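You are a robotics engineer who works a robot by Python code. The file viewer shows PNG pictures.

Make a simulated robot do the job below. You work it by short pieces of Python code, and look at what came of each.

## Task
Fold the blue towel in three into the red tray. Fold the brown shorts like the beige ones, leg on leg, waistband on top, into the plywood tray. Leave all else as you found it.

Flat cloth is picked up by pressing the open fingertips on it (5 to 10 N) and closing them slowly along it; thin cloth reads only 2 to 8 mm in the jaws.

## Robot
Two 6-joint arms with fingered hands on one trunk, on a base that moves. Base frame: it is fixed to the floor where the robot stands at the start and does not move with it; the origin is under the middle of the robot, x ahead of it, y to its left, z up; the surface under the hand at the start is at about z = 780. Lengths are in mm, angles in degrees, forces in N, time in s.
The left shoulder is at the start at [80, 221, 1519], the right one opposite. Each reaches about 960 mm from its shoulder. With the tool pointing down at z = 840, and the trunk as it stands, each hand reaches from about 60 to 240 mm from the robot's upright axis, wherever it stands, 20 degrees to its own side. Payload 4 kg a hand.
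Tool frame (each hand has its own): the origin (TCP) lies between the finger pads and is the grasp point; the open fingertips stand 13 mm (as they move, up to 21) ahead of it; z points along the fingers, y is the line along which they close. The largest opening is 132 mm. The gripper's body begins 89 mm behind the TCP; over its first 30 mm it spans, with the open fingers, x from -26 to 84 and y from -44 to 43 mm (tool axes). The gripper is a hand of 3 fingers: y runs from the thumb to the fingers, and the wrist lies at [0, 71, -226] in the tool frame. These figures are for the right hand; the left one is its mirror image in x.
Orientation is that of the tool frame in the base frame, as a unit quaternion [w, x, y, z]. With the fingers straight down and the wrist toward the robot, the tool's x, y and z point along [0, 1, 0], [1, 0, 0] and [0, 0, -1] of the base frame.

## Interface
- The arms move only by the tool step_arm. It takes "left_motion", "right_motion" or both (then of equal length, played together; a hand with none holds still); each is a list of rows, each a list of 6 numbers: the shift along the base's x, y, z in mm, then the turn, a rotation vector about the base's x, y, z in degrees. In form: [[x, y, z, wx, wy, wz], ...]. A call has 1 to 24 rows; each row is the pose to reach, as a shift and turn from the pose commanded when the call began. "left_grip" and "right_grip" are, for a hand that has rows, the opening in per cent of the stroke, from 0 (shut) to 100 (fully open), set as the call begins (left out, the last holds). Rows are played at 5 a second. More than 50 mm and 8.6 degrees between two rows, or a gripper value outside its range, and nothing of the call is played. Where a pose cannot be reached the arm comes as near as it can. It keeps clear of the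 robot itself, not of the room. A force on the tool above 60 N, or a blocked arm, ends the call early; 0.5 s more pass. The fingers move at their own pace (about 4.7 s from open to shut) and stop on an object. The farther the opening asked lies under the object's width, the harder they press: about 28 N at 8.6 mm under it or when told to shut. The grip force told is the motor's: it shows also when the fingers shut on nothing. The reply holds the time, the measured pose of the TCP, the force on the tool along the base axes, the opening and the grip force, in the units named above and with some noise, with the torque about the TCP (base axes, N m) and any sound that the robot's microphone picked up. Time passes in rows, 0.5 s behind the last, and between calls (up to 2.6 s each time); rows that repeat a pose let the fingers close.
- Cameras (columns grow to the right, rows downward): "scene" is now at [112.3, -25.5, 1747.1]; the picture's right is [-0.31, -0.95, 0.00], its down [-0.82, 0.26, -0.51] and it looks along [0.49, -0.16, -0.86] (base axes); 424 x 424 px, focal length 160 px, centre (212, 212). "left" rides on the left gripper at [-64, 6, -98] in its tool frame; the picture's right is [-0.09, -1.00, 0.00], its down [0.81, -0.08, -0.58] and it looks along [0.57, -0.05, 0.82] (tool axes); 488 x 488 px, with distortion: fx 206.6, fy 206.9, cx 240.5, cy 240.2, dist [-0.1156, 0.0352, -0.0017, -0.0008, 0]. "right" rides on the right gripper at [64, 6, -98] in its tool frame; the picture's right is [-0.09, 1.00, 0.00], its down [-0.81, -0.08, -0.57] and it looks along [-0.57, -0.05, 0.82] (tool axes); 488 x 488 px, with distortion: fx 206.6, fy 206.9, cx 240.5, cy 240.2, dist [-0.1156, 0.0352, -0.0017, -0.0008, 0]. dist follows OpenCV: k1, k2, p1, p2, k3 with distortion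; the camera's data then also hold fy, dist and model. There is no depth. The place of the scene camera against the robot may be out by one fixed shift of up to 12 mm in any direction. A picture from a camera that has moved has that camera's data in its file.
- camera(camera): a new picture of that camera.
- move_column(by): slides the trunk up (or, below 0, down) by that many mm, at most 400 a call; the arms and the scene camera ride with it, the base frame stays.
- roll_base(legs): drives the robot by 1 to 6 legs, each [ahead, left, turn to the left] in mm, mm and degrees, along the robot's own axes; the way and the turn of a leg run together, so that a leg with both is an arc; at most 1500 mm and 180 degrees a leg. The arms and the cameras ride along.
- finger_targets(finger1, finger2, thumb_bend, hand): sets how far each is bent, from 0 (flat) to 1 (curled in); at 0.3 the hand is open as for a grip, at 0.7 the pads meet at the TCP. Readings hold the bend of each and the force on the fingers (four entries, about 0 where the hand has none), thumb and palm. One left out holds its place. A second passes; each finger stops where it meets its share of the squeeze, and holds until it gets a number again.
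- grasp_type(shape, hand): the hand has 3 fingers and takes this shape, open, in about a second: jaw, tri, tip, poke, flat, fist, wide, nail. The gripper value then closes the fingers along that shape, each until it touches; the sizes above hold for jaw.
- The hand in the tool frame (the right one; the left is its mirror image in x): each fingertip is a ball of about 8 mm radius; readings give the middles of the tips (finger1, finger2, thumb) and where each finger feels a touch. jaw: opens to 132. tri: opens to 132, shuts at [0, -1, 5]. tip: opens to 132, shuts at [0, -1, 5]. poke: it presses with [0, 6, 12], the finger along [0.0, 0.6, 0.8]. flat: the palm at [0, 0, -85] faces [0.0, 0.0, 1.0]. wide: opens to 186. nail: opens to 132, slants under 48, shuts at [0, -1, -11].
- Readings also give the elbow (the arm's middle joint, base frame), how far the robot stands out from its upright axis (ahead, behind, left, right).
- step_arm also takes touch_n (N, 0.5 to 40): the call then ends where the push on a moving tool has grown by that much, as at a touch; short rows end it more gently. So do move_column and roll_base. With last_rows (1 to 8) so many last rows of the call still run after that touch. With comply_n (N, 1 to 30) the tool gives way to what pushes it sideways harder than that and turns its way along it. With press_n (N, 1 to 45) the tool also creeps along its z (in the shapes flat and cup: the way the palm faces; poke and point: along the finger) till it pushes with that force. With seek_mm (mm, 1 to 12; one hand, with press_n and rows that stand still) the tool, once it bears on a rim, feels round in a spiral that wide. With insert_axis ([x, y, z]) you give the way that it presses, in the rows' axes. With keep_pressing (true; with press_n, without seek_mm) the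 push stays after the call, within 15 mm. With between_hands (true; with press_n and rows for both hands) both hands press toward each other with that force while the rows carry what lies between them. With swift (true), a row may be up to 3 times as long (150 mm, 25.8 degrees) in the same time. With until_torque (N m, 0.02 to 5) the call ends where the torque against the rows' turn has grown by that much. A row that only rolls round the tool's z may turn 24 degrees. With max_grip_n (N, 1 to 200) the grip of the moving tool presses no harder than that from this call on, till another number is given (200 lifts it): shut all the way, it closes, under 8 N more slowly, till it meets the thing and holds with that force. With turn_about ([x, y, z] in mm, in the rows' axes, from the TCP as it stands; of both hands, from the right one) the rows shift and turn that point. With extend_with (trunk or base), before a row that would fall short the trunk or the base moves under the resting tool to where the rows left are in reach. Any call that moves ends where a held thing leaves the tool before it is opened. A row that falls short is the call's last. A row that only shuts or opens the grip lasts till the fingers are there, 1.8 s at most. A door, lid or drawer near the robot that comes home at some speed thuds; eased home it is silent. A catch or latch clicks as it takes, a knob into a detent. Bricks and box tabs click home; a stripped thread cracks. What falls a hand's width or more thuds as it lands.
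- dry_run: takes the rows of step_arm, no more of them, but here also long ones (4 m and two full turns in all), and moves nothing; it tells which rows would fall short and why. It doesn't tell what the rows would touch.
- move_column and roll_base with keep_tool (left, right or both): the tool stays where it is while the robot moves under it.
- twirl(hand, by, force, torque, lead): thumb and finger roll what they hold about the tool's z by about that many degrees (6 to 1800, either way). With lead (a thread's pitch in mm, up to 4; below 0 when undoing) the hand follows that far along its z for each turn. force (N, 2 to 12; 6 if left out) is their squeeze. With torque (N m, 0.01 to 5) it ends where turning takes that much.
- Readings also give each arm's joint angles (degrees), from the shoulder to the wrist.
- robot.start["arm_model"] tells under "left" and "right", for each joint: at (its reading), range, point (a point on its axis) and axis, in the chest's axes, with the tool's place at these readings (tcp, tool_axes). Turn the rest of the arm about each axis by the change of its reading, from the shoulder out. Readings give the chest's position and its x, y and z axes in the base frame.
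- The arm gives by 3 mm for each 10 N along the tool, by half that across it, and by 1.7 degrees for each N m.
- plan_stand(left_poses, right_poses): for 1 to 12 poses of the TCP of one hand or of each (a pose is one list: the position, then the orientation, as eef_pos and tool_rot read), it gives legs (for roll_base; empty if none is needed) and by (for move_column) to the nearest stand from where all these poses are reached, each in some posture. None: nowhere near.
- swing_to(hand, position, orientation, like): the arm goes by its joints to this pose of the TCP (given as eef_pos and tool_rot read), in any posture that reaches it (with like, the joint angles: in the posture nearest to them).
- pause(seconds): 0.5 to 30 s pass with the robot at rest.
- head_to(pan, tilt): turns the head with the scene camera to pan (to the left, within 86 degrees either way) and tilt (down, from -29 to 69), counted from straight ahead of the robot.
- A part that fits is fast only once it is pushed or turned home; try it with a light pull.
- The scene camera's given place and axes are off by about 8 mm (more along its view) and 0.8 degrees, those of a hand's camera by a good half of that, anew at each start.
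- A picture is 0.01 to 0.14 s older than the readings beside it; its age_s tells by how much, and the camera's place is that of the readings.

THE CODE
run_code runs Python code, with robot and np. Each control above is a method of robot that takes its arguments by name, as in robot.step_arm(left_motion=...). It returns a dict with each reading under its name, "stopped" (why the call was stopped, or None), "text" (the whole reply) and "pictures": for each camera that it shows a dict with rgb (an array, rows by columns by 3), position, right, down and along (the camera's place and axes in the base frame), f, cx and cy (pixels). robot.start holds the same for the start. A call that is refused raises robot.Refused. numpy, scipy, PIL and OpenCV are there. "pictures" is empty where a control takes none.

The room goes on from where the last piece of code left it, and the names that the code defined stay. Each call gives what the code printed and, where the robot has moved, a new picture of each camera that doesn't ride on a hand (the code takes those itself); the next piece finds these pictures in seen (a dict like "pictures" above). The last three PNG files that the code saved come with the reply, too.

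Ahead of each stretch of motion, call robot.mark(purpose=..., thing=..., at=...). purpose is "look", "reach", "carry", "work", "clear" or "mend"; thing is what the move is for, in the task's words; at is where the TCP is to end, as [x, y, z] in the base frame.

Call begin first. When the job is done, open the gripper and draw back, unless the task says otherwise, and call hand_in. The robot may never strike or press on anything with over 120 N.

Request:
begin()

```text
The code runs in /workdir/runs/start0.
clock: 0.0
left_eef_pos: [661.6, 170.1, 984.8]
left_tool_rot: [-0.001, 0.707, 0.707, -0.001]
left_ft_force: [0.0, 0.0, 0.0]
left_torque: [0.0, 0.0, 0.0]
left_finger_gap: 131.8
left_grasp_force: 0.1
left_shape: jaw
left_bend: [0.3, 0.3, 0.3]
left_finger forces: [0.0, 0.0, 0.1, 0.1, 0.0, 0.0]
left_fingertips: [[-11.9, 73.5, 5.1], [12.2, 74.2, 5.1], [0.0, -74.8, 3.3]]
left_joint angles: [-4.4, 54.7, 0.0, 21.2, 3.1, -115.7, 4.8]
left_elbow: [407.0, 195.0, 1333.0]
right_eef_pos: [574.1, -365.4, 899.6]
right_tool_rot: [-0.001, 0.707, 0.707, -0.001]
right_ft_force: [0.0, 0.0, 0.0]
right_torque: [0.0, 0.0, 0.0]
right_finger_gap: 131.8
right_grasp_force: 0.1
right_shape: jaw
right_bend: [0.3, 0.3, 0.3]
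right_finger forces: [0.0, 0.1, 0.1, 0.1, 0.0, 0.0]
right_fingertips: [[11.7, 74.0, 4.6], [-12.2, 73.8, 5.5], [-0.3, -75.1, 3.3]]
right_joint angles: [14.4, 36.5, 0.0, 40.8, -10.2, -115.9, -15.7]
right_elbow: [326.0, -284.0, 1240.0]
trunk travel left (down, up): [-771.0, 69.0]
robot x, y, heading: [0.2, 0.8, 0.3]
stands out: [790.0, 290.0, 300.0, 410.0]
chest position: [5.7, -0.8, 1518.7]
chest axes: [[1.0, 0.0, -0.0038], [0.0, 1.0, 0.0006], [0.0038, -0.0006, 1.0]]
head pan, tilt: [-18.0, 58.9]
at 0 s; pictures: scene
```

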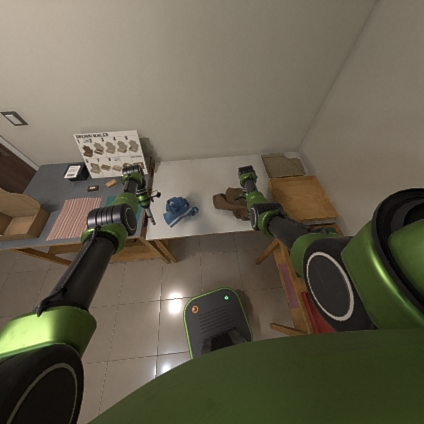

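```python
from PIL import Image
import cv2, json
def save(p,name,scale=2,crop=None):
    a=p['rgb'] if isinstance(p,dict) else p
    im=Image.fromarray(np.asarray(a).astype(np.uint8))
    if crop: im=im.crop(crop)
    im=im.resize((int(im.width*scale),int(im.height*scale)),Image.LANCZOS)
    im.save(name)
print(robot.start.keys())
r=robot.camera(camera='scene'); print(r.keys()); ps=r['pictures']['scene']
print({k:v for k,v in ps.items() if k!='rgb'})
save(ps,'s.png',3)
pl=robot.camera(camera='left')['pictures']['left']; save(pl,'l.png',2)
pr=robot.camera(camera='right')['pictures']['right']; save(pr,'r.png',2)
print({k:v for k,v in pl.items() if k!='rgb'})
print(robot.start['arm_model'])
```

```text
dict_keys(['stopped', 'text', 'clock', 'left_eef_pos', 'left_tool_rot', 'left_ft_force', 'left_torque', 'left_finger_gap', 'left_grasp_force', 'left_shape', 'left_bend', 'left_finger forces', 'left_fingertips', 'left_joint angles', 'left_elbow', 'right_eef_pos', 'right_tool_rot', 'right_ft_force', 'right_torque', 'right_finger_gap', 'right_grasp_force', 'right_shape', 'right_bend', 'right_finger forces', 'right_fingertips', 'right_joint angles', 'right_elbow', 'trunk travel left (down, up)', 'robot x, y, heading', 'stands out', 'chest position', 'chest axes', 'head pan, tilt', 'pictures', 'arm_model'])
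dict_keys(['stopped', 'text', 'taken', 'pictures'])
{'position': array([ 112.3,  -25.5, 1747.1]), 'right': array([-3.086e-01, -9.512e-01,  6.000e-04]), 'down': array([-0.8161,  0.2645, -0.5138]), 'along': array([ 0.4886, -0.1591, -0.8579]), 'f': 159.6, 'cx': 212.0, 'cy': 212.0, 'age_s': 0.047}
{'position': array([ 667.8,  106.3, 1082.1]), 'right': array([-0.9957, -0.0928,  0.002 ]), 'down': array([-0.0746,  0.8133,  0.5771]), 'along': array([-0.0552,  0.5745, -0.8166]), 'f': 206.6, 'cx': 240.5, 'cy': 240.2, 'fy': 206.9, 'dist': array([-0.1156,  0.0352, -0.0017, -0.0008,  0.    ]), 'model': 'radial', 'age_s': 0.038}
{'left': {'at': [-4.44, 54.69, 0.0, 21.21, 3.13, -115.75, 4.76], 'range': [[-107.0, 107.0], [-66.0, 124.0], [0.0, 0.0], [2.0, 147.0], [-164.0, 164.0], [-115.0, 115.0], [-172.0, 172.0]], 'point': [[73.9, 221.7, 103.9], [74.3, 221.7, 0.3], [166.1, 214.5, -64.4], [402.0, 196.2, -184.2], [498.8, 188.7, -247.3], [723.9, 171.2, -303.1], [679.1, 171.2, -356.9]], 'axis': [[-0.0038, 0.0006, 1.0], [-0.0774, -0.997, 0.0003], [0.0, 0.0, 0.0], [-0.0774, -0.997, 0.0003], [-0.9679, 0.0752, 0.2399], [-0.0642, -0.9965, 0.0533], [0.6394, -0.0001, 0.7689]], 'slides': [False, False, False, False, False, False, False], 'tcp': [654.2, 171.1, -529.0], 'tool_axes': [[0.0004, 1.0, -0.0003], [1.0, -0.0004, 0.0044], [0.0044, -0.0003, -1.0]]}, 'right': {'at': [14.41, 36.53, 0.0, 40.76, -10.21, -115.88, -15.66], 'range': [[-107.0, 107.0], [-66.0, 124.0], [0.0, 0.0], [2.0, 147.0], [-164.0, 164.0], [-115.0, 115.0], [-172.0, 172.0]], 'point': [[73.9, -219.9, 104.2], [74.3, -220.0, 0.5], [139.5, -236.7, -89.6], [321.1, -283.3, -277.2], [416.6, -307.8, -337.9], [636.6, -364.3, -388.2], [591.9, -364.3, -442.1]], 'axis': [[0.0038, -0.0006, -1.0], [-0.2488, -0.9685, -0.0004], [0.0, 0.0, 0.0], [-0.2488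, -0.9685, -0.0004], [0.9456, -0.2429, -0.2163], [-0.2078, -0.9628, 0.1727], [-0.6378, -0.0005, -0.7702]], 'slides': [False, False, False, False, False, False, False], 'tcp': [567.3, -364.4, -614.3], 'tool_axes': [[-0.0001, 1.0, -0.0006], [1.0, 0.0001, 0.0065], [0.0065, -0.0006, -1.0]]}}
at 0 s; pictures: s.png, l.png, r.png
```

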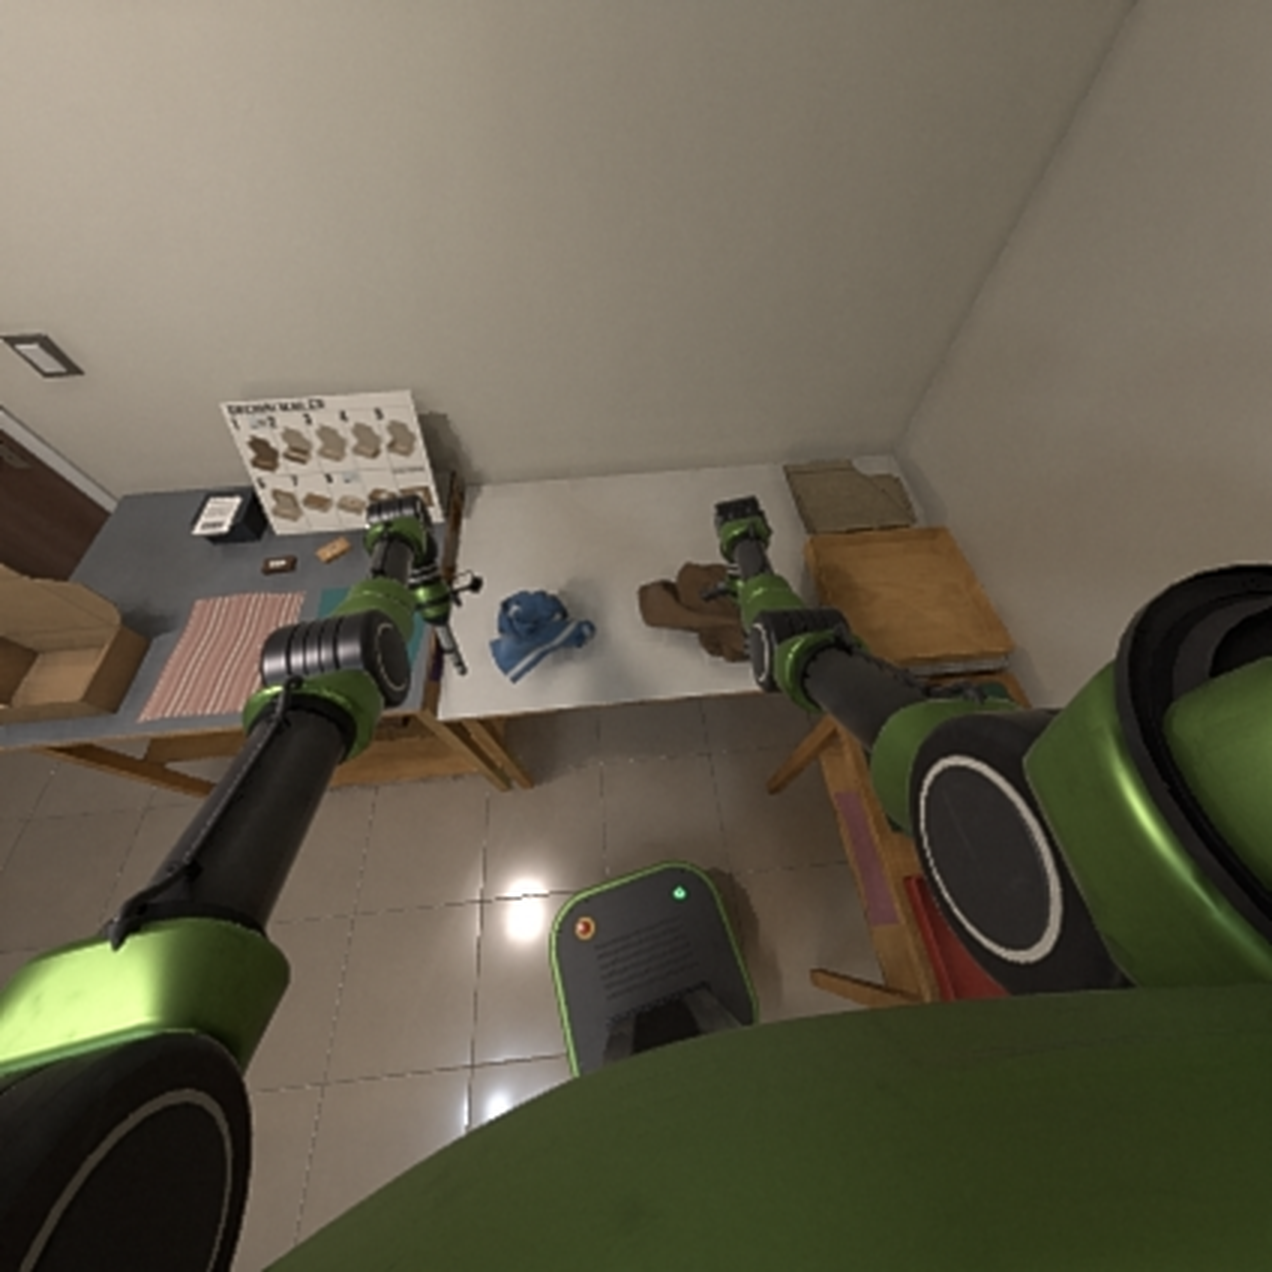

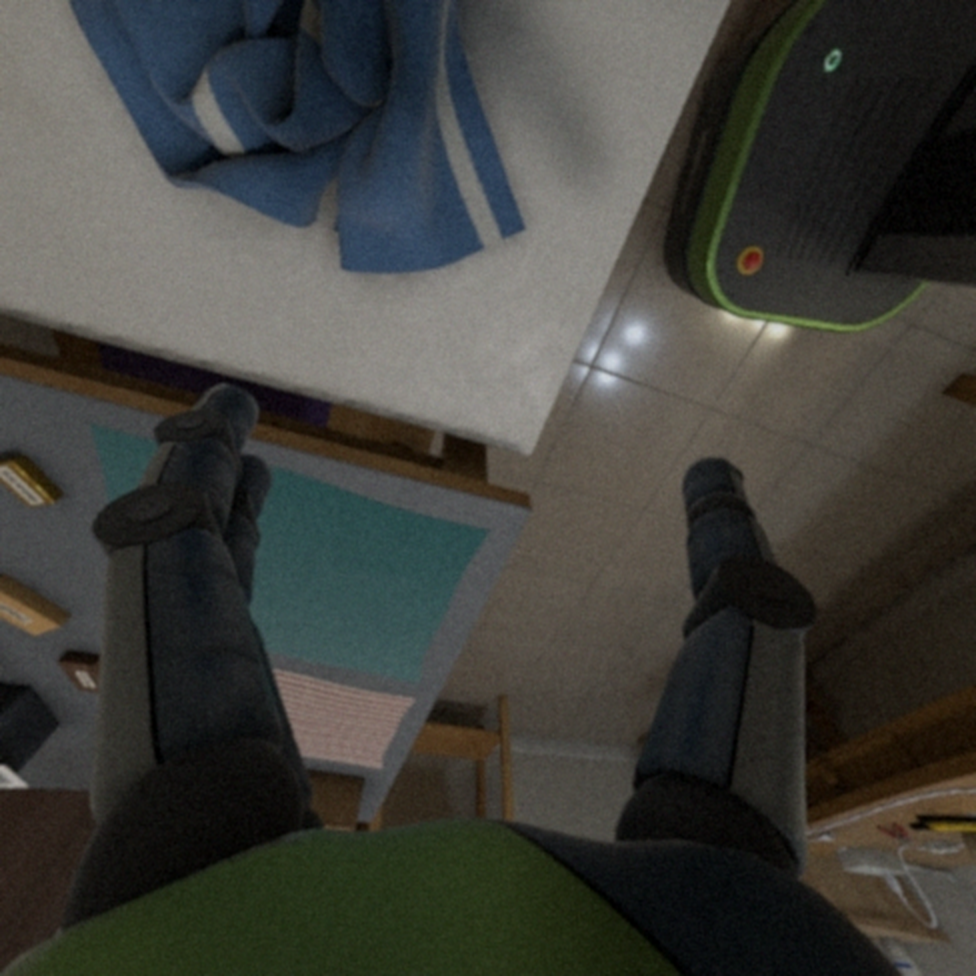

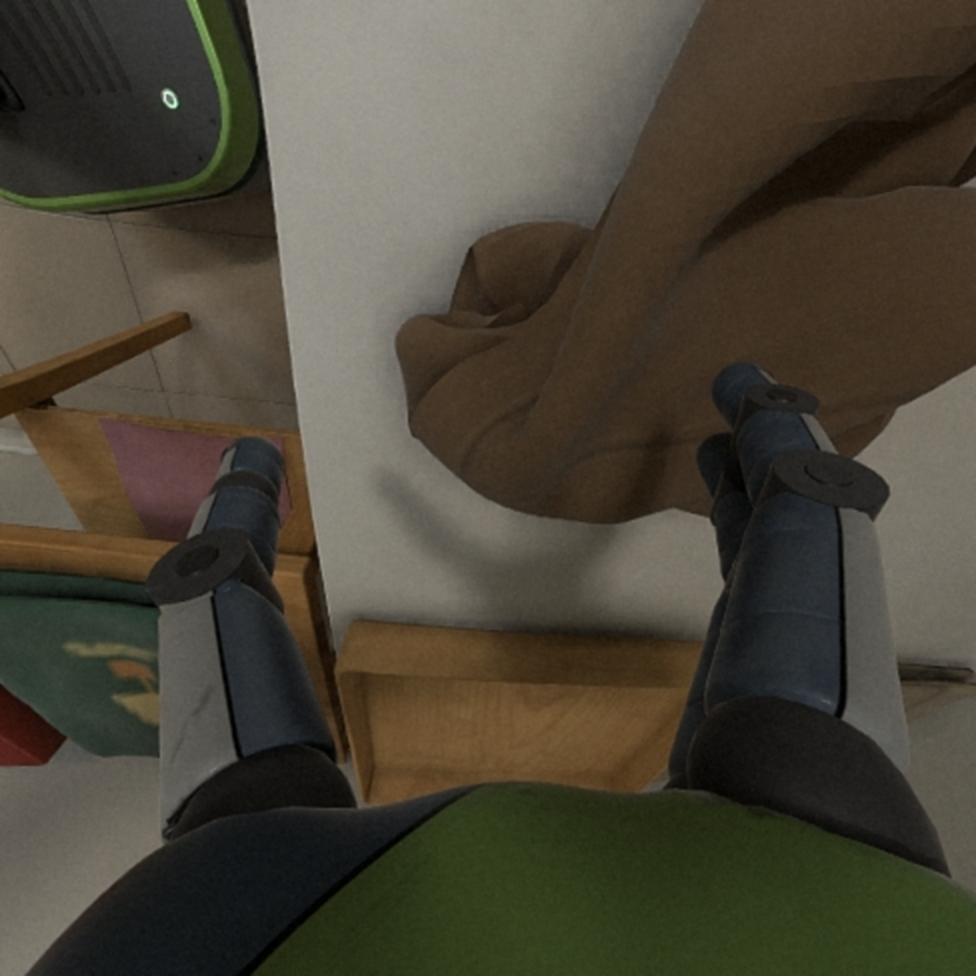

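```python
from scipy.spatial.transform import Rotation as Rot
from PIL import ImageDraw
def proj(p,P):
    P=np.asarray(P,float); d=P-p['position']
    x=d@p['right']; y=d@p['down']; z=d@p['along']
    z=np.where(z<1,np.nan,z)
    x=x/z;y=y/z
    if 'dist' in p and p['dist'] is not None:
        k1,k2,p1,p2,k3=p['dist']; r2=x*x+y*y
        r2=np.where(r2>4.5,np.nan,r2)
        f=1+k1*r2+k2*r2**2+k3*r2**3
        x,y=x*f+2*p1*x*y+p2*(r2+2*x*x), y*f+p1*(r2+2*y*y)+2*p2*x*y
    return np.stack([p['cx']+p['f']*x,p['cy']+p.get('fy',p['f'])*y],-1)
def ray(p,u,v):
    if 'dist' in p and p['dist'] is not None:
        K=np.array([[p['f'],0,p['cx']],[0,p.get('fy',p['f']),p['cy']],[0,0,1]])
        x,y=cv2.undistortPointsIter(np.array([[[u,v]]],float),K,np.array(p['dist'],float),None,None,(3,100,1e-9))[0,0]
    else: x=(u-p['cx'])/p['f']; y=(v-p['cy'])/p['f']
    d=p['along']+x*p['right']+y*p['down']; return d/np.linalg.norm(d)
def hit(p,u,v,z=780):
    d=ray(p,u,v); t=(z-p['position'][2])/d[2]; return p['position']+t*d
def tri(obs):
    A=np.zeros((3,3));b=np.zeros(3)
    for p,u,v in obs:
        d=ray(p,u,v);M=np.eye(3)-np.outer(d,d);A+=M;b+=M@p['position']
    X=np.linalg.solve(A,b)
    return X,[float(np.linalg.norm(proj(p,X)-[u,v])) for p,u,v in obs]
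def top(p,name,xr=(300,1100),yr=(-1000,300),z=780,s=1.0,grid=100,gain=1.0,pts=None):
    # picture: up = +x, left = +y
    xs=np.arange(xr[1],xr[0],-1/s); ys=np.arange(yr[1],yr[0],-1/s)
    X,Y=np.meshgrid(xs,ys,indexing='ij')
    uv=proj(p,np.stack([X,Y,np.full_like(X,z)],-1)); uv=np.nan_to_num(uv,nan=-100).astype(np.float32)
    im=cv2.remap(np.asarray(p['rgb']).astype(np.uint8),uv[...,0],uv[...,1],cv2.INTER_CUBIC)
    im=np.clip(im.astype(float)*gain,0,255).astype(np.uint8)
    im=Image.fromarray(im); d=ImageDraw.Draw(im,'RGBA')
    if grid:
        for x in range(int(np.ceil(xr[0]/grid)*grid),int(xr[1])+1,grid):
            d.line([(0,(xr[1]-x)*s),(im.width,(xr[1]-x)*s)],fill=(255,255,0,60)); d.text((2,(xr[1]-x)*s),str(x),fill=(255,255,0,255))
        for y in range(int(np.ceil(yr[0]/grid)*grid),int(yr[1])+1,grid):
            d.line([((yr[1]-y)*s,0),((yr[1]-y)*s,im.height)],fill=(255,255,0,60)); d.text(((yr[1]-y)*s+2,2),str(y),fill=(255,255,0,255))
    if pts is not None:
        for q in pts:
            cx,cy=(yr[1]-q[1])*s,(xr[1]-q[0])*s; d.ellipse([cx-3,cy-3,cx+3,cy+3],outline=(255,0,0,255))
    if name: im.save(name)
    return im
top(ps,'ts.png',xr=(-300,1200),yr=(-1200,400),s=0.8)
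top(pl,'tl.png',xr=(350,950),yr=(-400,300),s=1.5,gain=1.4)
top(pr,'tr.png',xr=(350,950),yr=(-700,0),s=1.5,gain=1.3)
```

```text
at 0 s; pictures: ts.png, tl.png, tr.png
```

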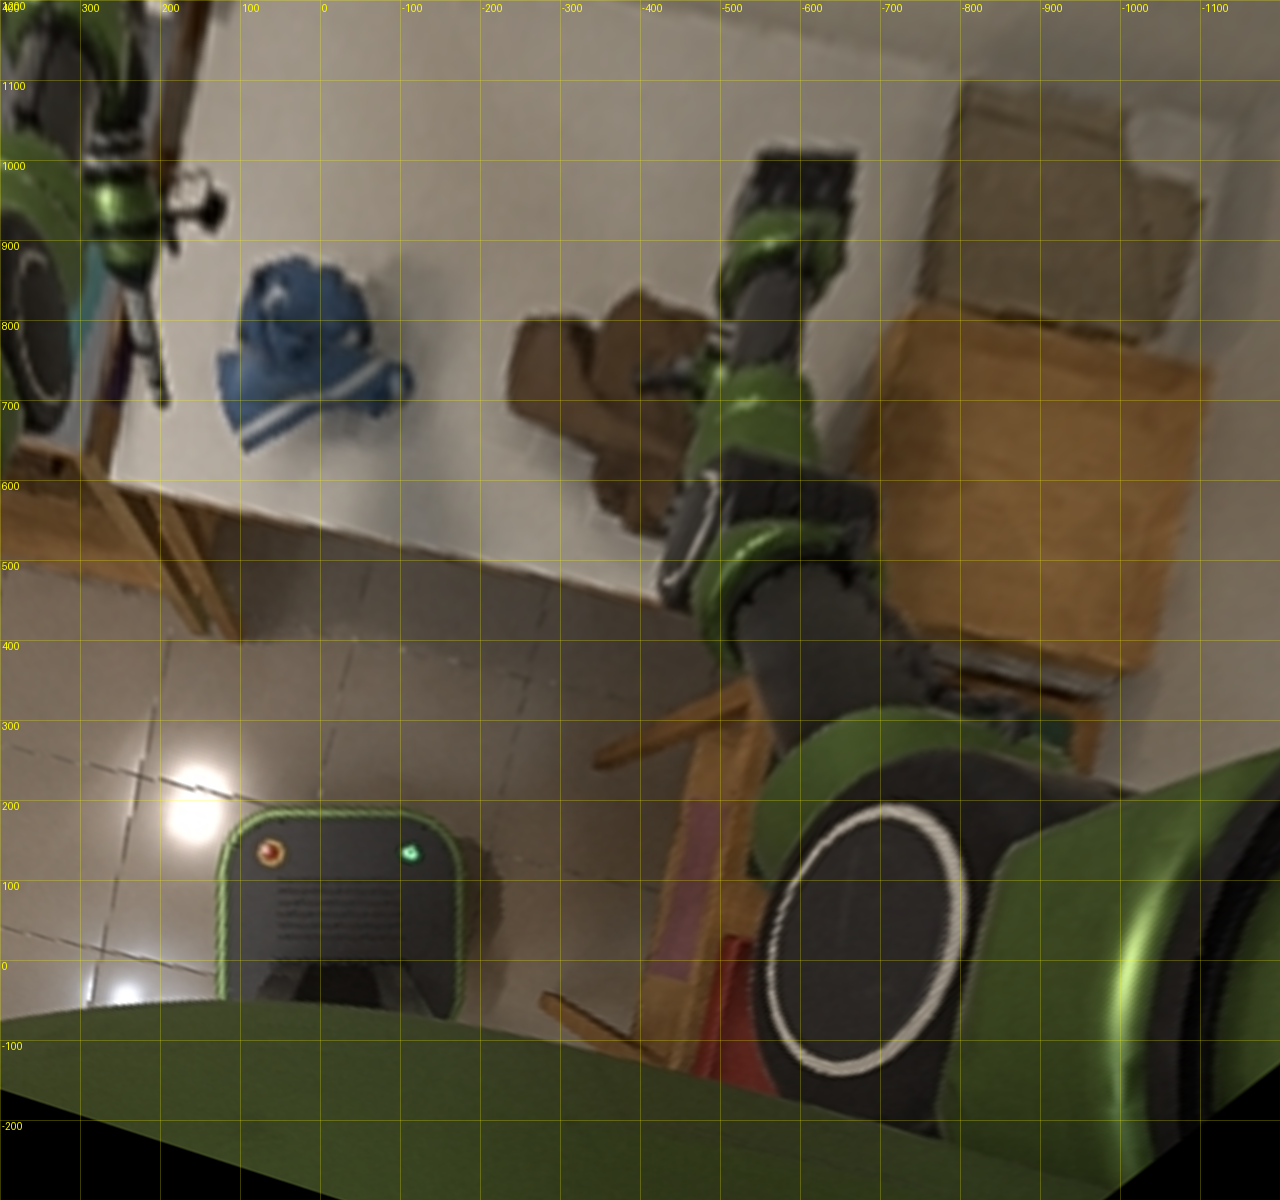

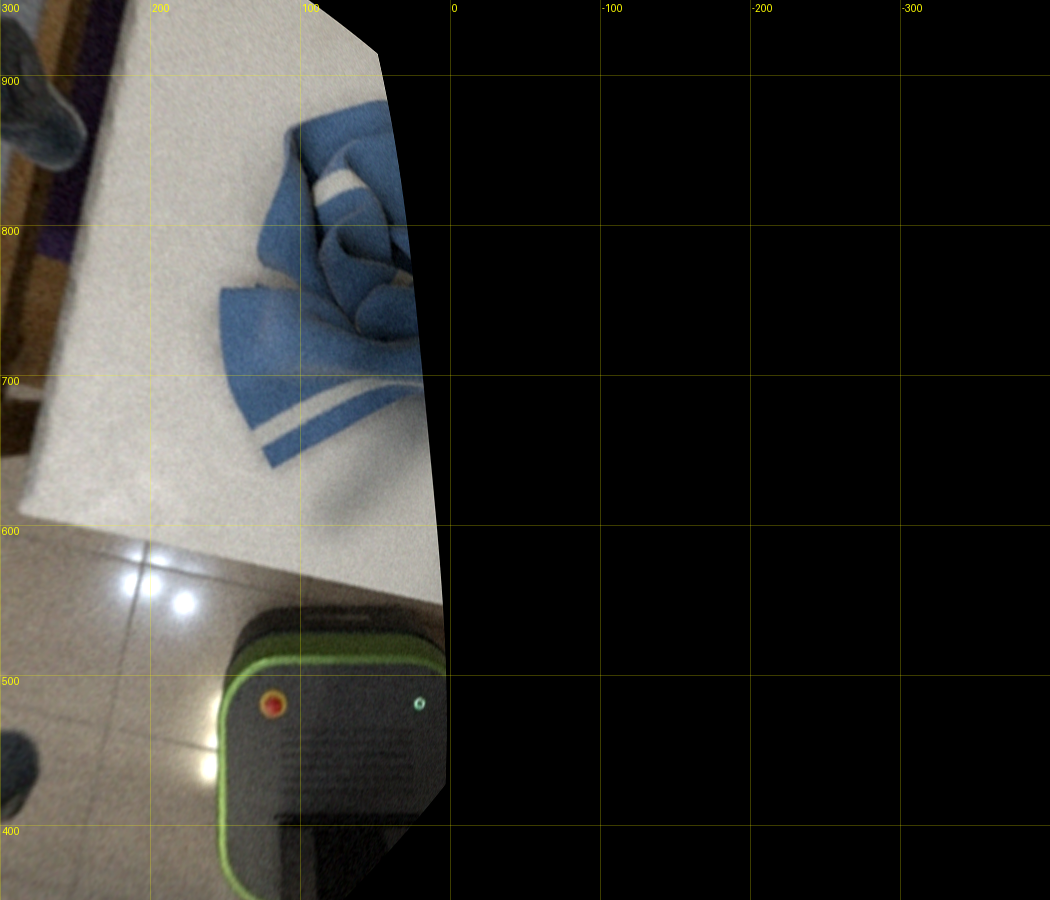

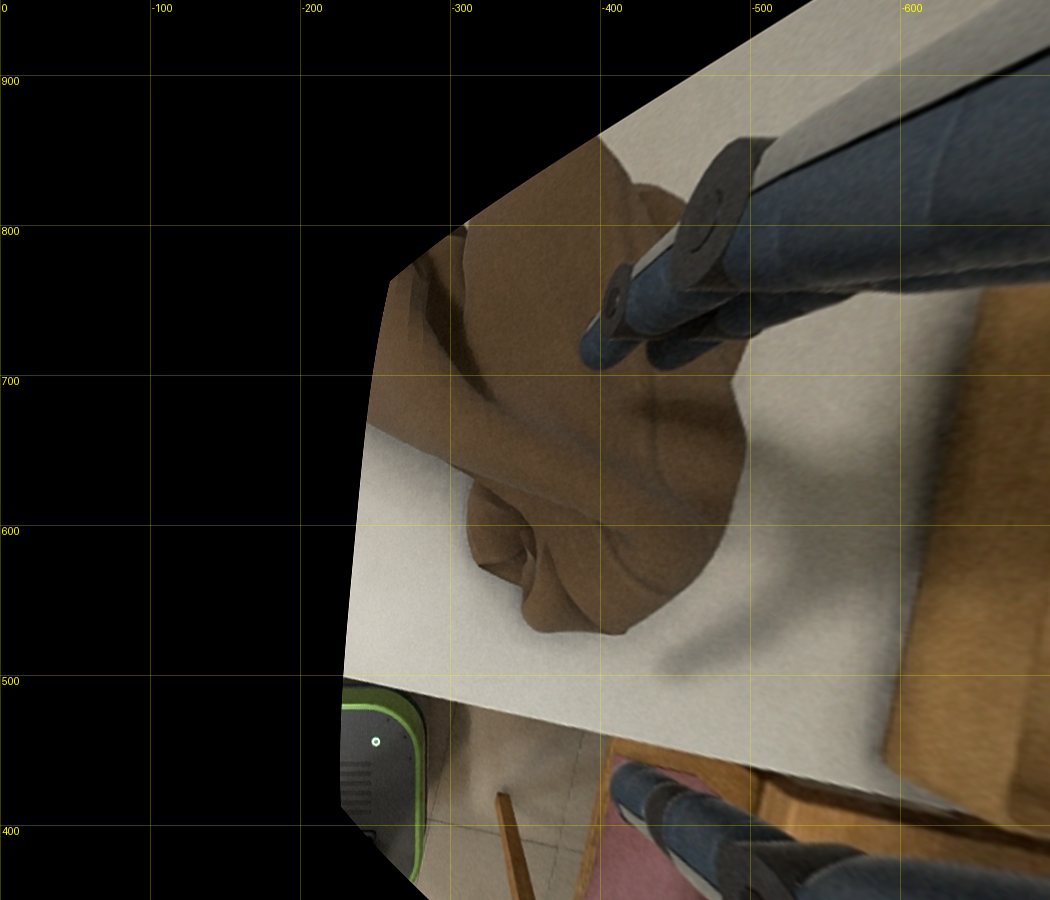

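```python
def cam(c,n=4):
    ps_=[robot.camera(camera=c)['pictures'][c] for _ in range(n)]
    p=dict(ps_[-1]); p['rgb']=np.mean([np.asarray(q['rgb'],float) for q in ps_],0).round().astype(np.uint8); return p
ps0=cam('scene',8); pl0=cam('left',8); pr0=cam('right',8)
robot.mark(purpose='look',thing='red tray',at=[574,-365,900])
r=robot.head_to(pan=-75,tilt=55); print(r['text'])
ps1=cam('scene',8); save(ps1,'s.png',3)
top(ps1,'ts.png',xr=(-700,1200),yr=(-1300,0),s=0.7)
```

```text
clock: 1.7
left_eef_pos: [661.9, 170.1, 984.7]
left_tool_rot: [-0.002, 0.707, 0.707, -0.001]
left_ft_force: [0.2, -0.1, -0.4]
left_torque: [-0.01, 0.04, -0.01]
left_finger_gap: 131.8
left_grasp_force: 0.1
left_shape: jaw
left_bend: [0.3, 0.3, 0.3]
left_finger forces: [0.0, 0.0, 0.1, 0.0, 0.1, 0.0]
left_fingertips: [[-11.9, 73.5, 5.1], [12.2, 74.2, 5.1], [0.0, -74.8, 3.3]]
left_joint angles: [-4.4, 55.5, 0.0, 19.6, 3.1, -115.0, 4.7]
left_elbow: [409.0, 195.0, 1338.0]
right_eef_pos: [574.2, -365.7, 899.7]
right_tool_rot: [-0.001, 0.707, 0.707, 0.0]
right_ft_force: [0.2, 0.2, 0.7]
right_torque: [-0.03, 0.03, 0.02]
right_finger_gap: 131.8
right_grasp_force: 0.1
right_shape: jaw
right_bend: [0.3, 0.3, 0.3]
right_finger forces: [0.0, 0.0, 0.1, 0.1, 0.0, 0.0]
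right_fingertips: [[11.7, 74.0, 4.6], [-12.2, 73.8, 5.5], [-0.3, -75.1, 3.3]]
right_joint angles: [14.4, 36.7, 0.0, 40.5, -10.2, -115.8, -15.7]
right_elbow: [326.0, -284.0, 1241.0]
trunk travel left (down, up): [-771.0, 69.0]
robot x, y, heading: [0.2, 0.8, 0.3]
stands out: [790.0, 290.0, 300.0, 410.0]
chest position: [5.7, -0.9, 1518.7]
chest axes: [[1.0, 0.0, -0.0038], [0.0, 1.0, 0.0006], [0.0038, -0.0006, 1.0]]
head pan, tilt: [-74.9, 55.0]
at 2 s; pictures: scene, s.png, ts.png
```

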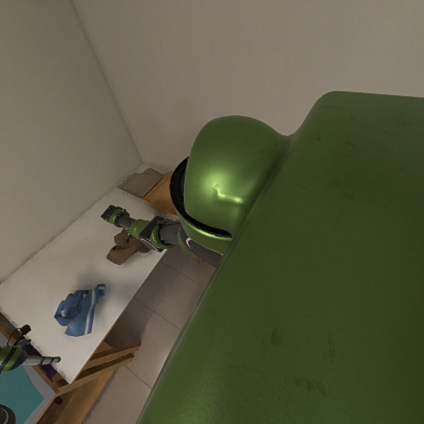

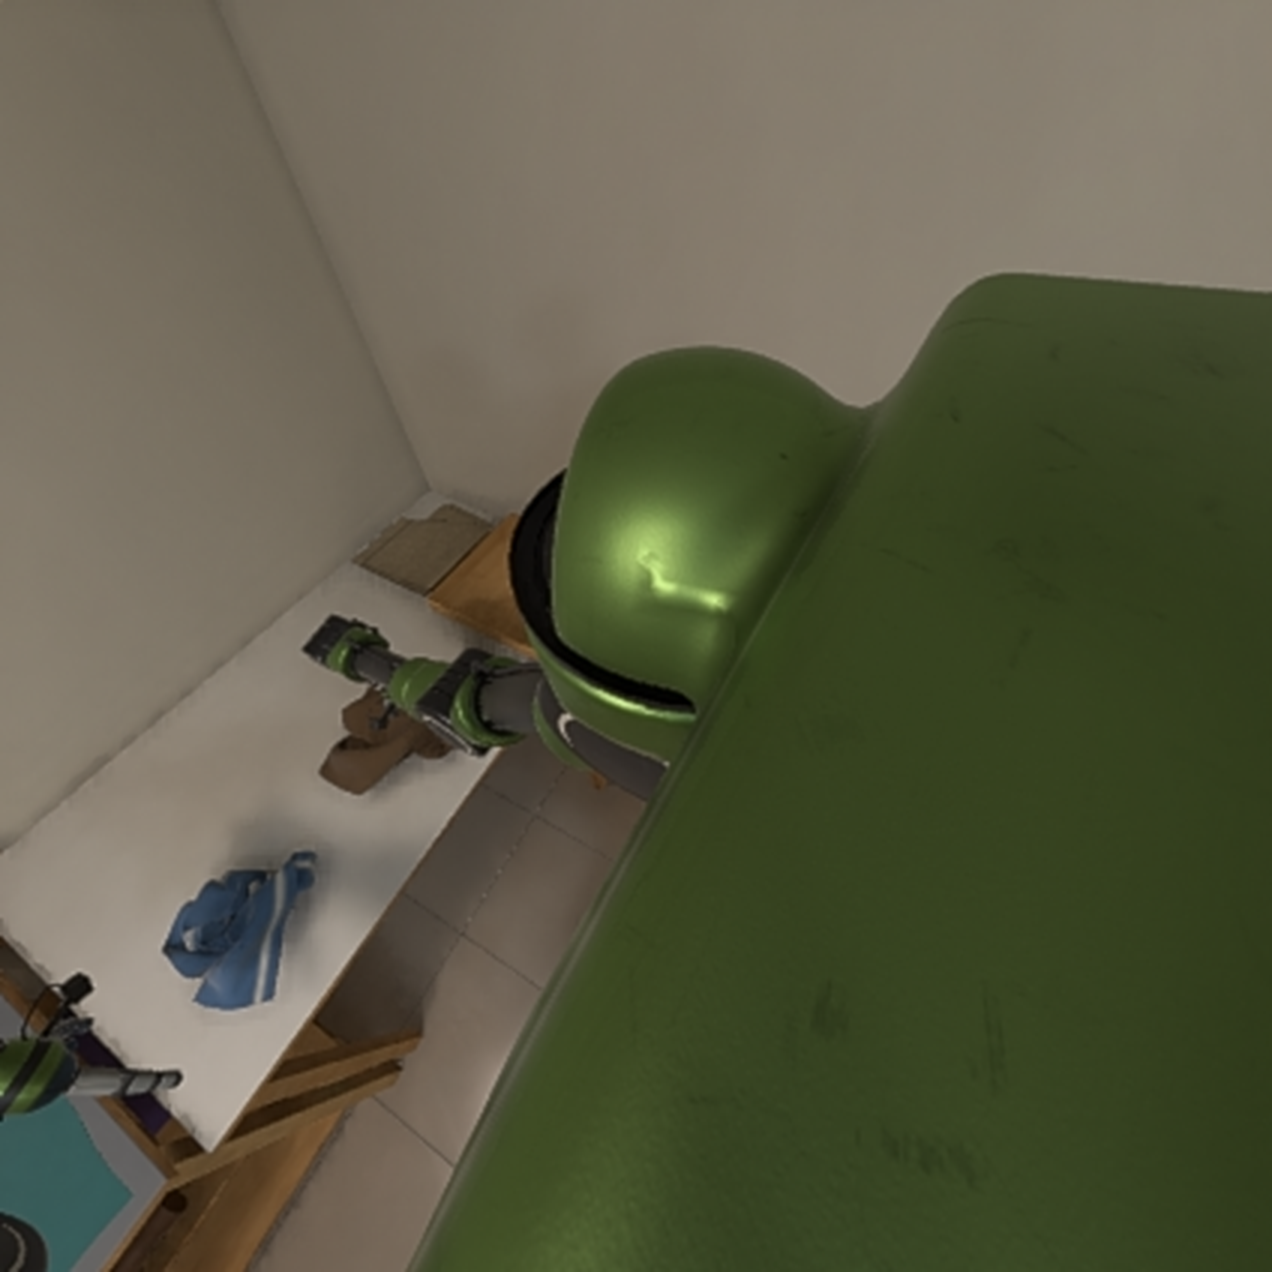

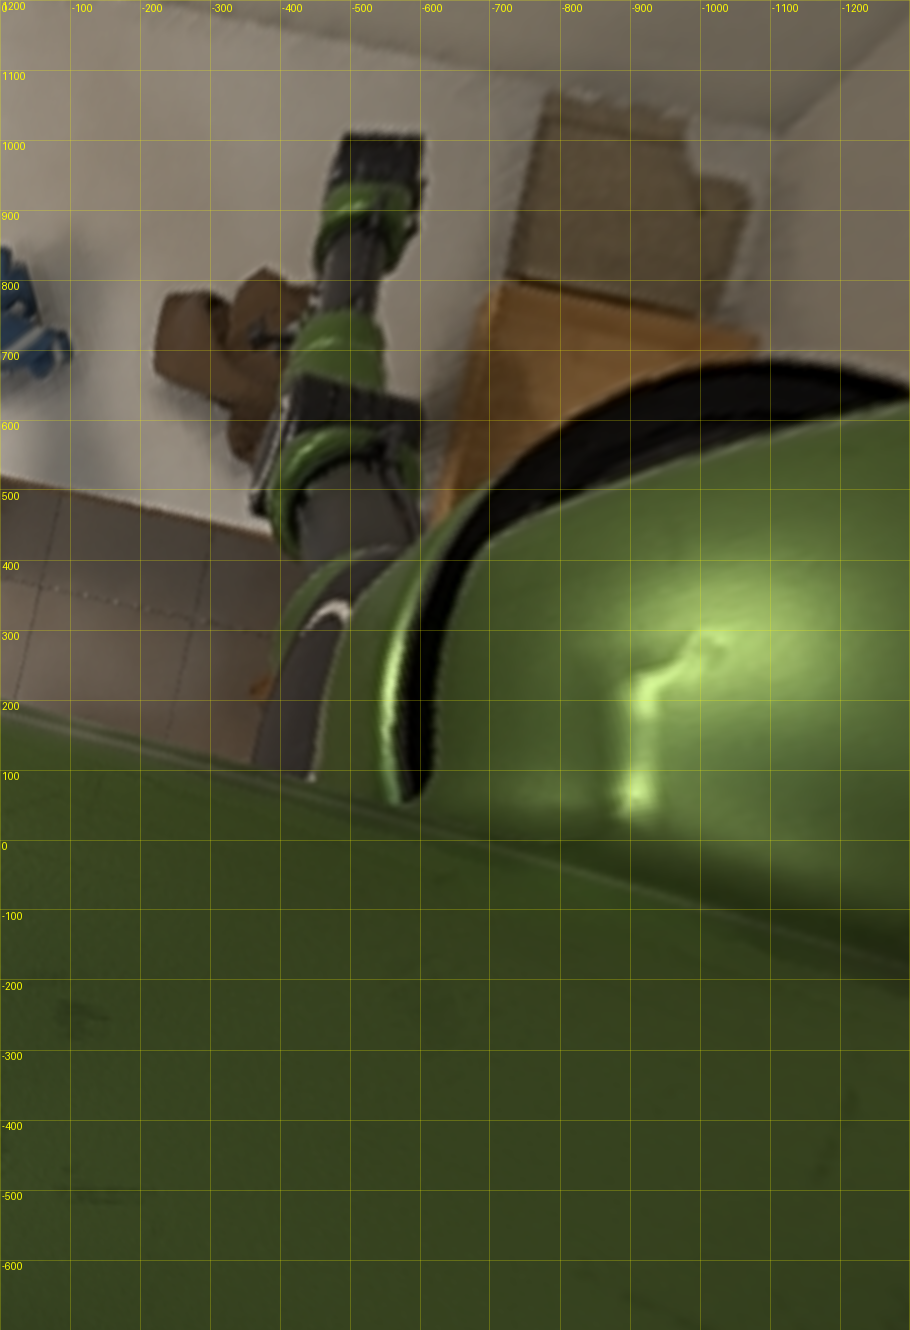

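```python
AM=robot.start['arm_model']
def fk(side,q,allpts=False):
    m=AM[side]; T=np.eye(4); pts=[]
    for i in range(7):
        ax=np.array(m['axis'][i]); pt=np.array(m['point'][i])
        pts.append(T[:3,:3]@pt+T[:3,3])
        if np.linalg.norm(ax)<0.5: continue
        R=Rot.from_rotvec(ax/np.linalg.norm(ax)*np.radians(q[i]-m['at'][i])).as_matrix()
        Ti=np.eye(4); Ti[:3,:3]=R; Ti[:3,3]=pt-R@pt; T=T@Ti
    p=T[:3,:3]@np.array(m['tcp'])+T[:3,3]; R=T[:3,:3]@np.array(m['tool_axes']).T
    return (p,R,pts) if allpts else (p,R)
from scipy.optimize import least_squares
IDX=[0,1,3,4,5,6]
def ik(side,p,R,q0=None):
    m=AM[side]; rg=np.array(m['range'])[IDX]
    q0=np.array(m['at'] if q0 is None else q0,float)
    def f(x):
        q=np.zeros(7); q[IDX]=x; pp,RR=fk(side,q)
        return np.r_[pp-p,300*Rot.from_matrix(RR@R.T).as_rotvec()]
    s=least_squares(f,np.clip(q0[IDX],rg[:,0]+.1,rg[:,1]-.1),bounds=(rg[:,0],rg[:,1]),max_nfev=60)
    q=np.zeros(7); q[IDX]=s.x; return q,np.linalg.norm(s.fun)
R0=np.array([[0,1,0],[1,0,0],[0,0,-1.]]).T
def Rd(yaw=0,pitch=0,roll=0):
    # yaw about z; pitch>0: fingers point forward (+x of yawed frame); roll>0: fingers point left
    return (Rot.from_euler('z',yaw,degrees=True)*Rot.from_euler('y',-pitch,degrees=True)*Rot.from_euler('x',roll,degrees=True)).as_matrix()@R0
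for yaw in [0,-45,-90,-135,45,90,135]:
    print('yaw',yaw)
    for dz in [-730,-630,-530,-430,-330,-230]:
        row=''
        for x in range(200,951,50):
            q,e=ik('left',np.array([x,150,dz]),Rd(yaw),[0,50,0,30,yaw*0.3,-80,yaw*0.8])
            row+=' %4d'%x if e<3 else '    .'
        print(dz,row)
save(ps1,'a.png',8,crop=(45,275,115,345)); save(ps0,'b.png',10,crop=(155,185,265,235))
top(ps1,'c.png',xr=(500,950),yr=(-550,250),s=1.6,z=790,gain=1.3)
```

```text
yaw 0
-730   200  250  300  350  400  450  500    .    .    .    .    .    .    .    .    .
-630     .    .    .    .    .    .    .    .  600    .    .    .    .    .    .    .
-530     .    .    .    .    .    .    .    .    .  650    .    .    .    .    .    .
-430     .    .    .    .    .    .    .    .    .    .    .    .    .    .    .    .
-330     .    .    .    .    .    .    .    .    .    .    .    .    .    .    .    .
-230     .    .    .    .    .    .    .    .    .    .    .    .    .    .    .    .
yaw -45
-730   200  250  300  350  400  450  500    .    .    .    .    .    .    .    .    .
-630     .    .    .    .    .    .    .  550  600    .    .    .    .    .    .    .
-530     .    .    .    .    .    .    .    .    .  650    .    .    .    .    .    .
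-430     .    .    .    .    .    .    .    .    .    .  700    .    .    .    .    .
-330     .    .    .    .    .    .    .    .    .    .    .    .    .    .    .    .
-230     .    .    .    .    .    .    .    .    .    .    .    .    .    .    .    .
yaw -90
-730   200  250  300  350  400  450  500  550    .    .    .    .    .    .    .    .
-630   200  250  300  350  400  450  500  550  600  650    .    .    .    .    .    .
-530     .    .    .    .    .    .  500  550  600  650  700    .    .    .    .    .
-430     .    .    .    .    .    .    .    .    .  650  700  750    .    .    .    .
-330     .    .    .    .    .    .    .    .    .    .    .  750    .    .    .    .
-230     .    .    .    .    .    .    .    .    .    .    .  750    .    .    .    .
yaw -135
-730   200  250  300  350  400  450  500  550  600    .    .    .    .    .    .    .
-630   200  250  300  350  400  450  500  550  600  650  700    .    .    .    .    .
-530   200  250  300  350  400  450  500  550  600  650  700  750    .    .    .    .
-430     .    .  300  350  400  450  500  550  600  650  700  750  800    .    .    .
-330     .    .    .    .    .    .  500  550  600  650  700  750  800    .    .    .
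-230     .    .    .    .    .    .    .    .    .  650  700  750  800    .    .    .
yaw 45
-730   200  250  300  350  400  450  500    .    .    .    .    .    .    .    .    .
-630   200  250  300    .    .  450  500  550  600    .    .    .    .    .    .    .
-530     .    .    .    .    .    .    .    .    .  650    .    .    .    .    .    .
-430     .    .    .    .    .    .    .    .    .    .    .    .    .    .    .    .
-330     .    .    .    .    .    .    .    .    .    .    .    .    .    .    .    .
-230     .    .    .    .    .    .    .    .    .    .    .    .    .    .    .    .
yaw 90
-730   200  250  300  350  400  450  500  550    .    .    .    .    .    .    .    .
-630   200  250  300  350  400  450  500  550  600  650    .    .    .    .    .    .
-530   200  250  300  350  400  450  500  550  600  650  700    .    .    .    .    .
-430     .    .  300    .    .    .  500  550  600  650  700  750    .    .    .    .
-330     .    .    .    .    .    .    .    .    .  650  700  750    .    .    .    .
-230     .    .    .    .    .    .    .    .    .    .    .  750    .    .    .    .
yaw 135
-730   200  250  300  350  400  450  500  550  600    .    .    .    .    .    .    .
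-630   200  250  300  350  400  450  500  550  600  650  700    .    .    .    .    .
-530   200  250  300  350  400  450  500  550  600  650  700  750    .    .    .    .
-430     .    .    .  350  400  450  500  550  600  650  700  750  800    .    .    .
-330     .    .    .    .  400  450  500  550  600  650  700  750  800    .    .    .
-230     .    .    .    .    .    .    .    .  600  650  700  750  800    .    .    .
at 2 s; pictures: a.png, b.png, c.png
```

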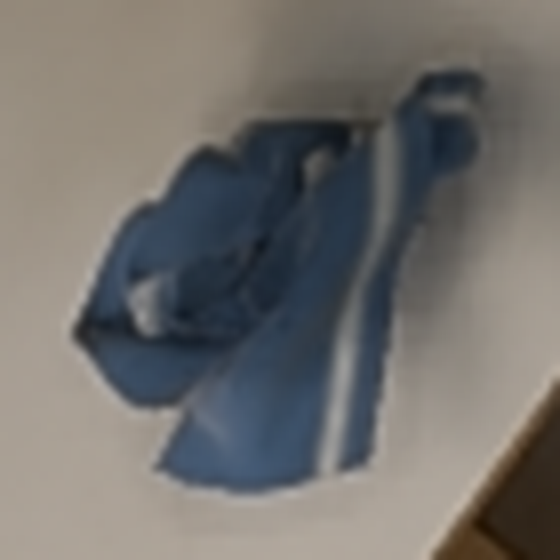

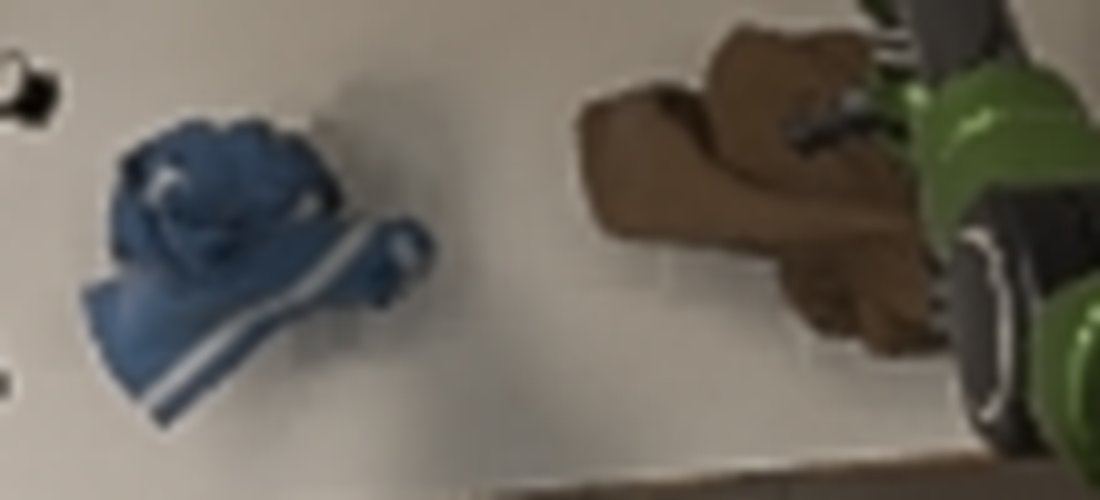

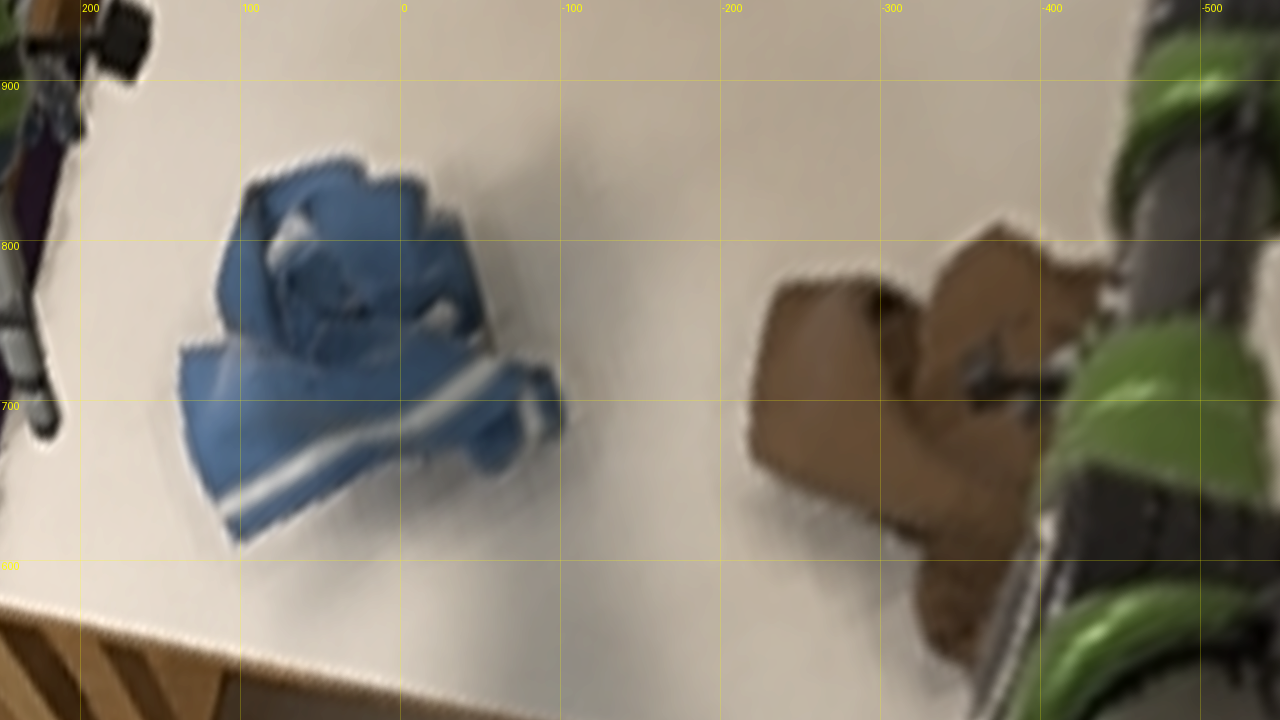

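```python
top(ps0,'a.png',xr=(-400,1300),yr=(-1200,800),s=0.55,z=0,gain=1.5)
for nm,(u,v) in dict(legR1=(773,790),legR2=(815,978),legL=(528,785),legL2=(503,787)).items(): print(nm,hit(ps0,u/3,v/3,0).round())
print('base corners',[hit(ps0,u/3,v/3,z).round() for z in (200,300) for u,v in [(555,925),(690,865),(757,1010)]])
print(tri([(ps0,584/3,928/3),(pl0,750/2,260/2)]), tri([(ps0,679/3,893/3),(pl0,833/2,60/2),(pr0,170/2,98/2)]))
print('table corner',tri([(ps0,440/3,720/3),(pl0,530/2,454/2),(ps1,212/3,1152/3)]))
print('towel corner',tri([(ps0,155+16.3,185+42.5),(pl0,524/2,230/2),(ps1,45+370/8,275+466/8)]))
for y in (50,150,250):
  for yaw in [135,150,165,180,-165,-150]:
    print('y',y,'yaw',yaw)
    for dz in [-630,-530,-330,-130]:
        row=''
        for x in range(200,951,50):
            q,e=ik('left',np.array([x,y,dz]),Rd(yaw),[0,50,0,30,np.sign(yaw)*20,-50,np.sign(yaw)*140])
            row+=' %4d'%x if e<3 else '    .'
        print(dz,row)
```

```text
legR1 [ 348. -617.    0.]
legR2 [-187. -490.    0.]
legL [634. 211.   0.]
legL2 [655. 297.   0.]
base corners [array([176., 188., 200.]), array([ 201., -222.,  200.]), array([-166., -262.,  200.]), array([172., 175., 300.]), array([ 196., -209.,  300.]), array([-148., -247.,  300.])]
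(array([142.7529233 , 125.25289317, 232.84493801]), [1.8573146695691618, 4.248137004661176]) (array([ 147.87501719, -138.8938745 ,  247.43688332]), [2.7553713986431614, 5.4576508304202935, 7.441304984025503])
table corner (array([599.97527933, 279.56055558, 762.36152527]), [2.953981232049211, 9.597650988861883, 2.545946851093582])
towel corner (array([636.6704822 , 108.93598682, 751.4787171 ]), [2.6965378411541248, 9.724081157861532, 1.8182980090755045])
y 50 yaw 135
-630     .    .  300  350  400  450  500  550  600  650  700    .    .    .    .    .
-530     .    .  300  350  400  450  500  550  600  650  700  750    .    .    .    .
-330     .    .    .  350  400  450  500  550  600  650  700  750  800    .    .    .
-130     .    .    .    .    .    .    .    .    .  650  700  750  800    .    .    .
y 50 yaw 150
-630     .    .    .    .    .  450  500  550  600  650  700    .    .    .    .    .
-530     .    .    .    .    .    .  500  550  600  650  700  750    .    .    .    .
-330     .    .    .    .    .    .    .  550  600  650  700  750  800    .    .    .
-130     .    .    .    .    .    .    .    .    .  650  700  750  800    .    .    .
y 50 yaw 165
-630     .    .    .    .    .    .    .    .    .    .    .    .    .    .    .    .
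-530     .    .    .    .    .    .    .    .    .    .    .    .    .    .    .    .
-330     .    .    .    .    .    .    .    .    .    .    .    .    .    .    .    .
-130     .    .    .    .    .    .    .    .    .    .    .    .    .    .    .    .
y 50 yaw 180
-630     .    .    .    .    .    .    .    .    .    .    .    .    .    .    .    .
-530     .    .    .    .    .    .    .    .    .    .    .    .    .    .    .    .
-330     .    .    .    .    .    .    .    .    .    .    .    .    .    .    .    .
-130     .    .    .    .    .    .    .    .    .    .    .    .    .    .    .    .
y 50 yaw -165
-630   200  250  300  350  400  450  500  550  600  650  700    .    .    .    .    .
-530   200  250  300  350  400  450  500  550  600  650  700  750    .    .    .    .
-330     .    .    .    .  400  450  500  550  600  650  700  750  800    .    .    .
-130     .    .    .    .    .    .    .    .    .  650  700  750  800    .    .    .
y 50 yaw -150
-630   200  250  300  350  400  450  500  550  600  650    .    .    .    .    .    .
-530   200  250  300  350  400  450  500  550  600  650  700  750    .    .    .    .
-330     .    .    .    .    .  450  500  550  600  650  700  750  800    .    .    .
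-130     .    .    .    .    .    .    .    .    .  650  700  750  800    .    .    .
y 150 yaw 135
-630   200  250  300  350  400  450  500  550  600  650  700    .    .    .    .    .
-530   200  250  300  350  400  450  500  550  600  650  700  750    .    .    .    .
-330     .    .    .    .  400  450  500  550  600  650  700  750  800    .    .    .
-130     .    .    .    .    .    .    .    .    .    .  700  750  800    .    .    .
y 150 yaw 150
-630     .  250  300  350  400  450  500  550  600  650  700    .    .    .    .    .
-530     .  250  300  350  400  450  500  550  600  650  700  750    .    .    .    .
-330     .    .    .    .  400  450  500  550  600  650  700  750  800  850    .    .
-130     .    .    .    .    .    .    .    .    .  650  700  750  800  850    .    .
y 150 yaw 165
-630     .    .    .    .    .    .  500  550  600  650  700    .    .    .    .    .
-530     .    .    .    .    .    .    .  550  600  650  700  750    .    .    .    .
-330     .    .    .    .    .    .    .    .    .    .  700  750  800  850    .    .
-130     .    .    .    .    .    .    .    .    .    .    .    .  800  850    .    .
y 150 yaw 180
-630     .    .    .    .    .    .    .    .    .    .    .    .    .    .    .    .
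-530     .    .    .    .    .    .    .    .    .    .    .    .    .    .    .    .
-330     .    .    .    .    .    .    .    .    .    .    .    .    .    .    .    .
-130     .    .    .    .    .    .    .    .    .    .    .    .    .    .    .    .
y 150 yaw -165
-630   200  250  300  350  400  450  500  550  600  650  700    .    .    .    .    .
-530   200  250  300  350  400  450  500  550  600  650  700  750    .    .    .    .
-330     .    .    .    .  400  450  500  550  600  650  700  750  800  850    .    .
-130     .    .    .    .    .    .    .    .    .  650  700  750  800  850    .    .
y 150 yaw -150
-630   200  250  300  350  400  450  500  550  600  650  700    .    .    .    .    .
-530   200  250  300  350  400  450  500  550  600  650  700  750    .    .    .    .
-330     .    .    .    .  400  450  500  550  600  650  700  750  800    .    .    .
-130     .    .    .    .    .    .    .    .    .    .  700  750  800    .    .    .
y 250 yaw 135
-630   200  250  300  350  400  450  500  550  600  650  700    .    .    .    .    .
-530   200  250  300  350  400  450  500  550  600  650  700  750    .    .    .    .
-330     .    .    .    .    .  450  500  550  600  650  700  750  800    .    .    .
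-130     .    .    .    .    .    .    .    .    .    .  700  750  800    .    .    .
y 250 yaw 150
-630   200  250  300  350  400  450  500  550  600  650  700    .    .    .    .    .
-530   200  250  300  350  400  450  500  550  600  650  700  750    .    .    .    .
-330     .    .    .    .  400  450  500  550  600  650  700  750  800    .    .    .
-130     .    .    .    .    .    .    .    .    .    .  700  750  800  850    .    .
y 250 yaw 165
-630   200  250  300  350  400  450  500  550  600  650  700    .    .    .    .    .
-530   200  250  300  350  400  450  500  550  600  650  700  750    .    .    .    .
-330     .    .    .    .  400  450  500  550  600  650  700  750  800  850    .    .
-130     .    .    .    .    .    .    .    .    .  650  700  750  800  850    .    .
y 250 yaw 180
-630   200  250  300  350  400  450    .    .    .    .    .    .    .    .    .    .
-530   200  250  300  350    .    .    .    .    .    .    .    .    .    .    .    .
-330     .    .    .    .    .    .    .    .    .    .    .    .    .    .    .    .
-130     .    .    .    .    .    .    .    .    .    .    .    .    .    .    .    .
y 250 yaw -165
-630   200  250  300  350  400  450  500  550  600  650  700    .    .    .    .    .
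-530   200  250  300  350  400  450  500  550  600  650  700  750    .    .    .    .
-330     .    .    .    .    .  450  500  550  600  650  700  750  800  850    .    .
-130     .    .    .    .    .    .    .    .    .    .  700  750  800  850    .    .
y 250 yaw -150
-630   200  250  300  350  400  450  500  550  600  650  700    .    .    .    .    .
-530   200  250  300  350  400  450  500  550  600  650  700  750    .    .    .    .
-330     .    .    .    .  400  450  500  550  600  650  700  750  800  850    .    .
-130     .    .    .    .    .    .    .    .    .  650  700  750  800  850    .    .
at 2 s; pictures: a.png
```

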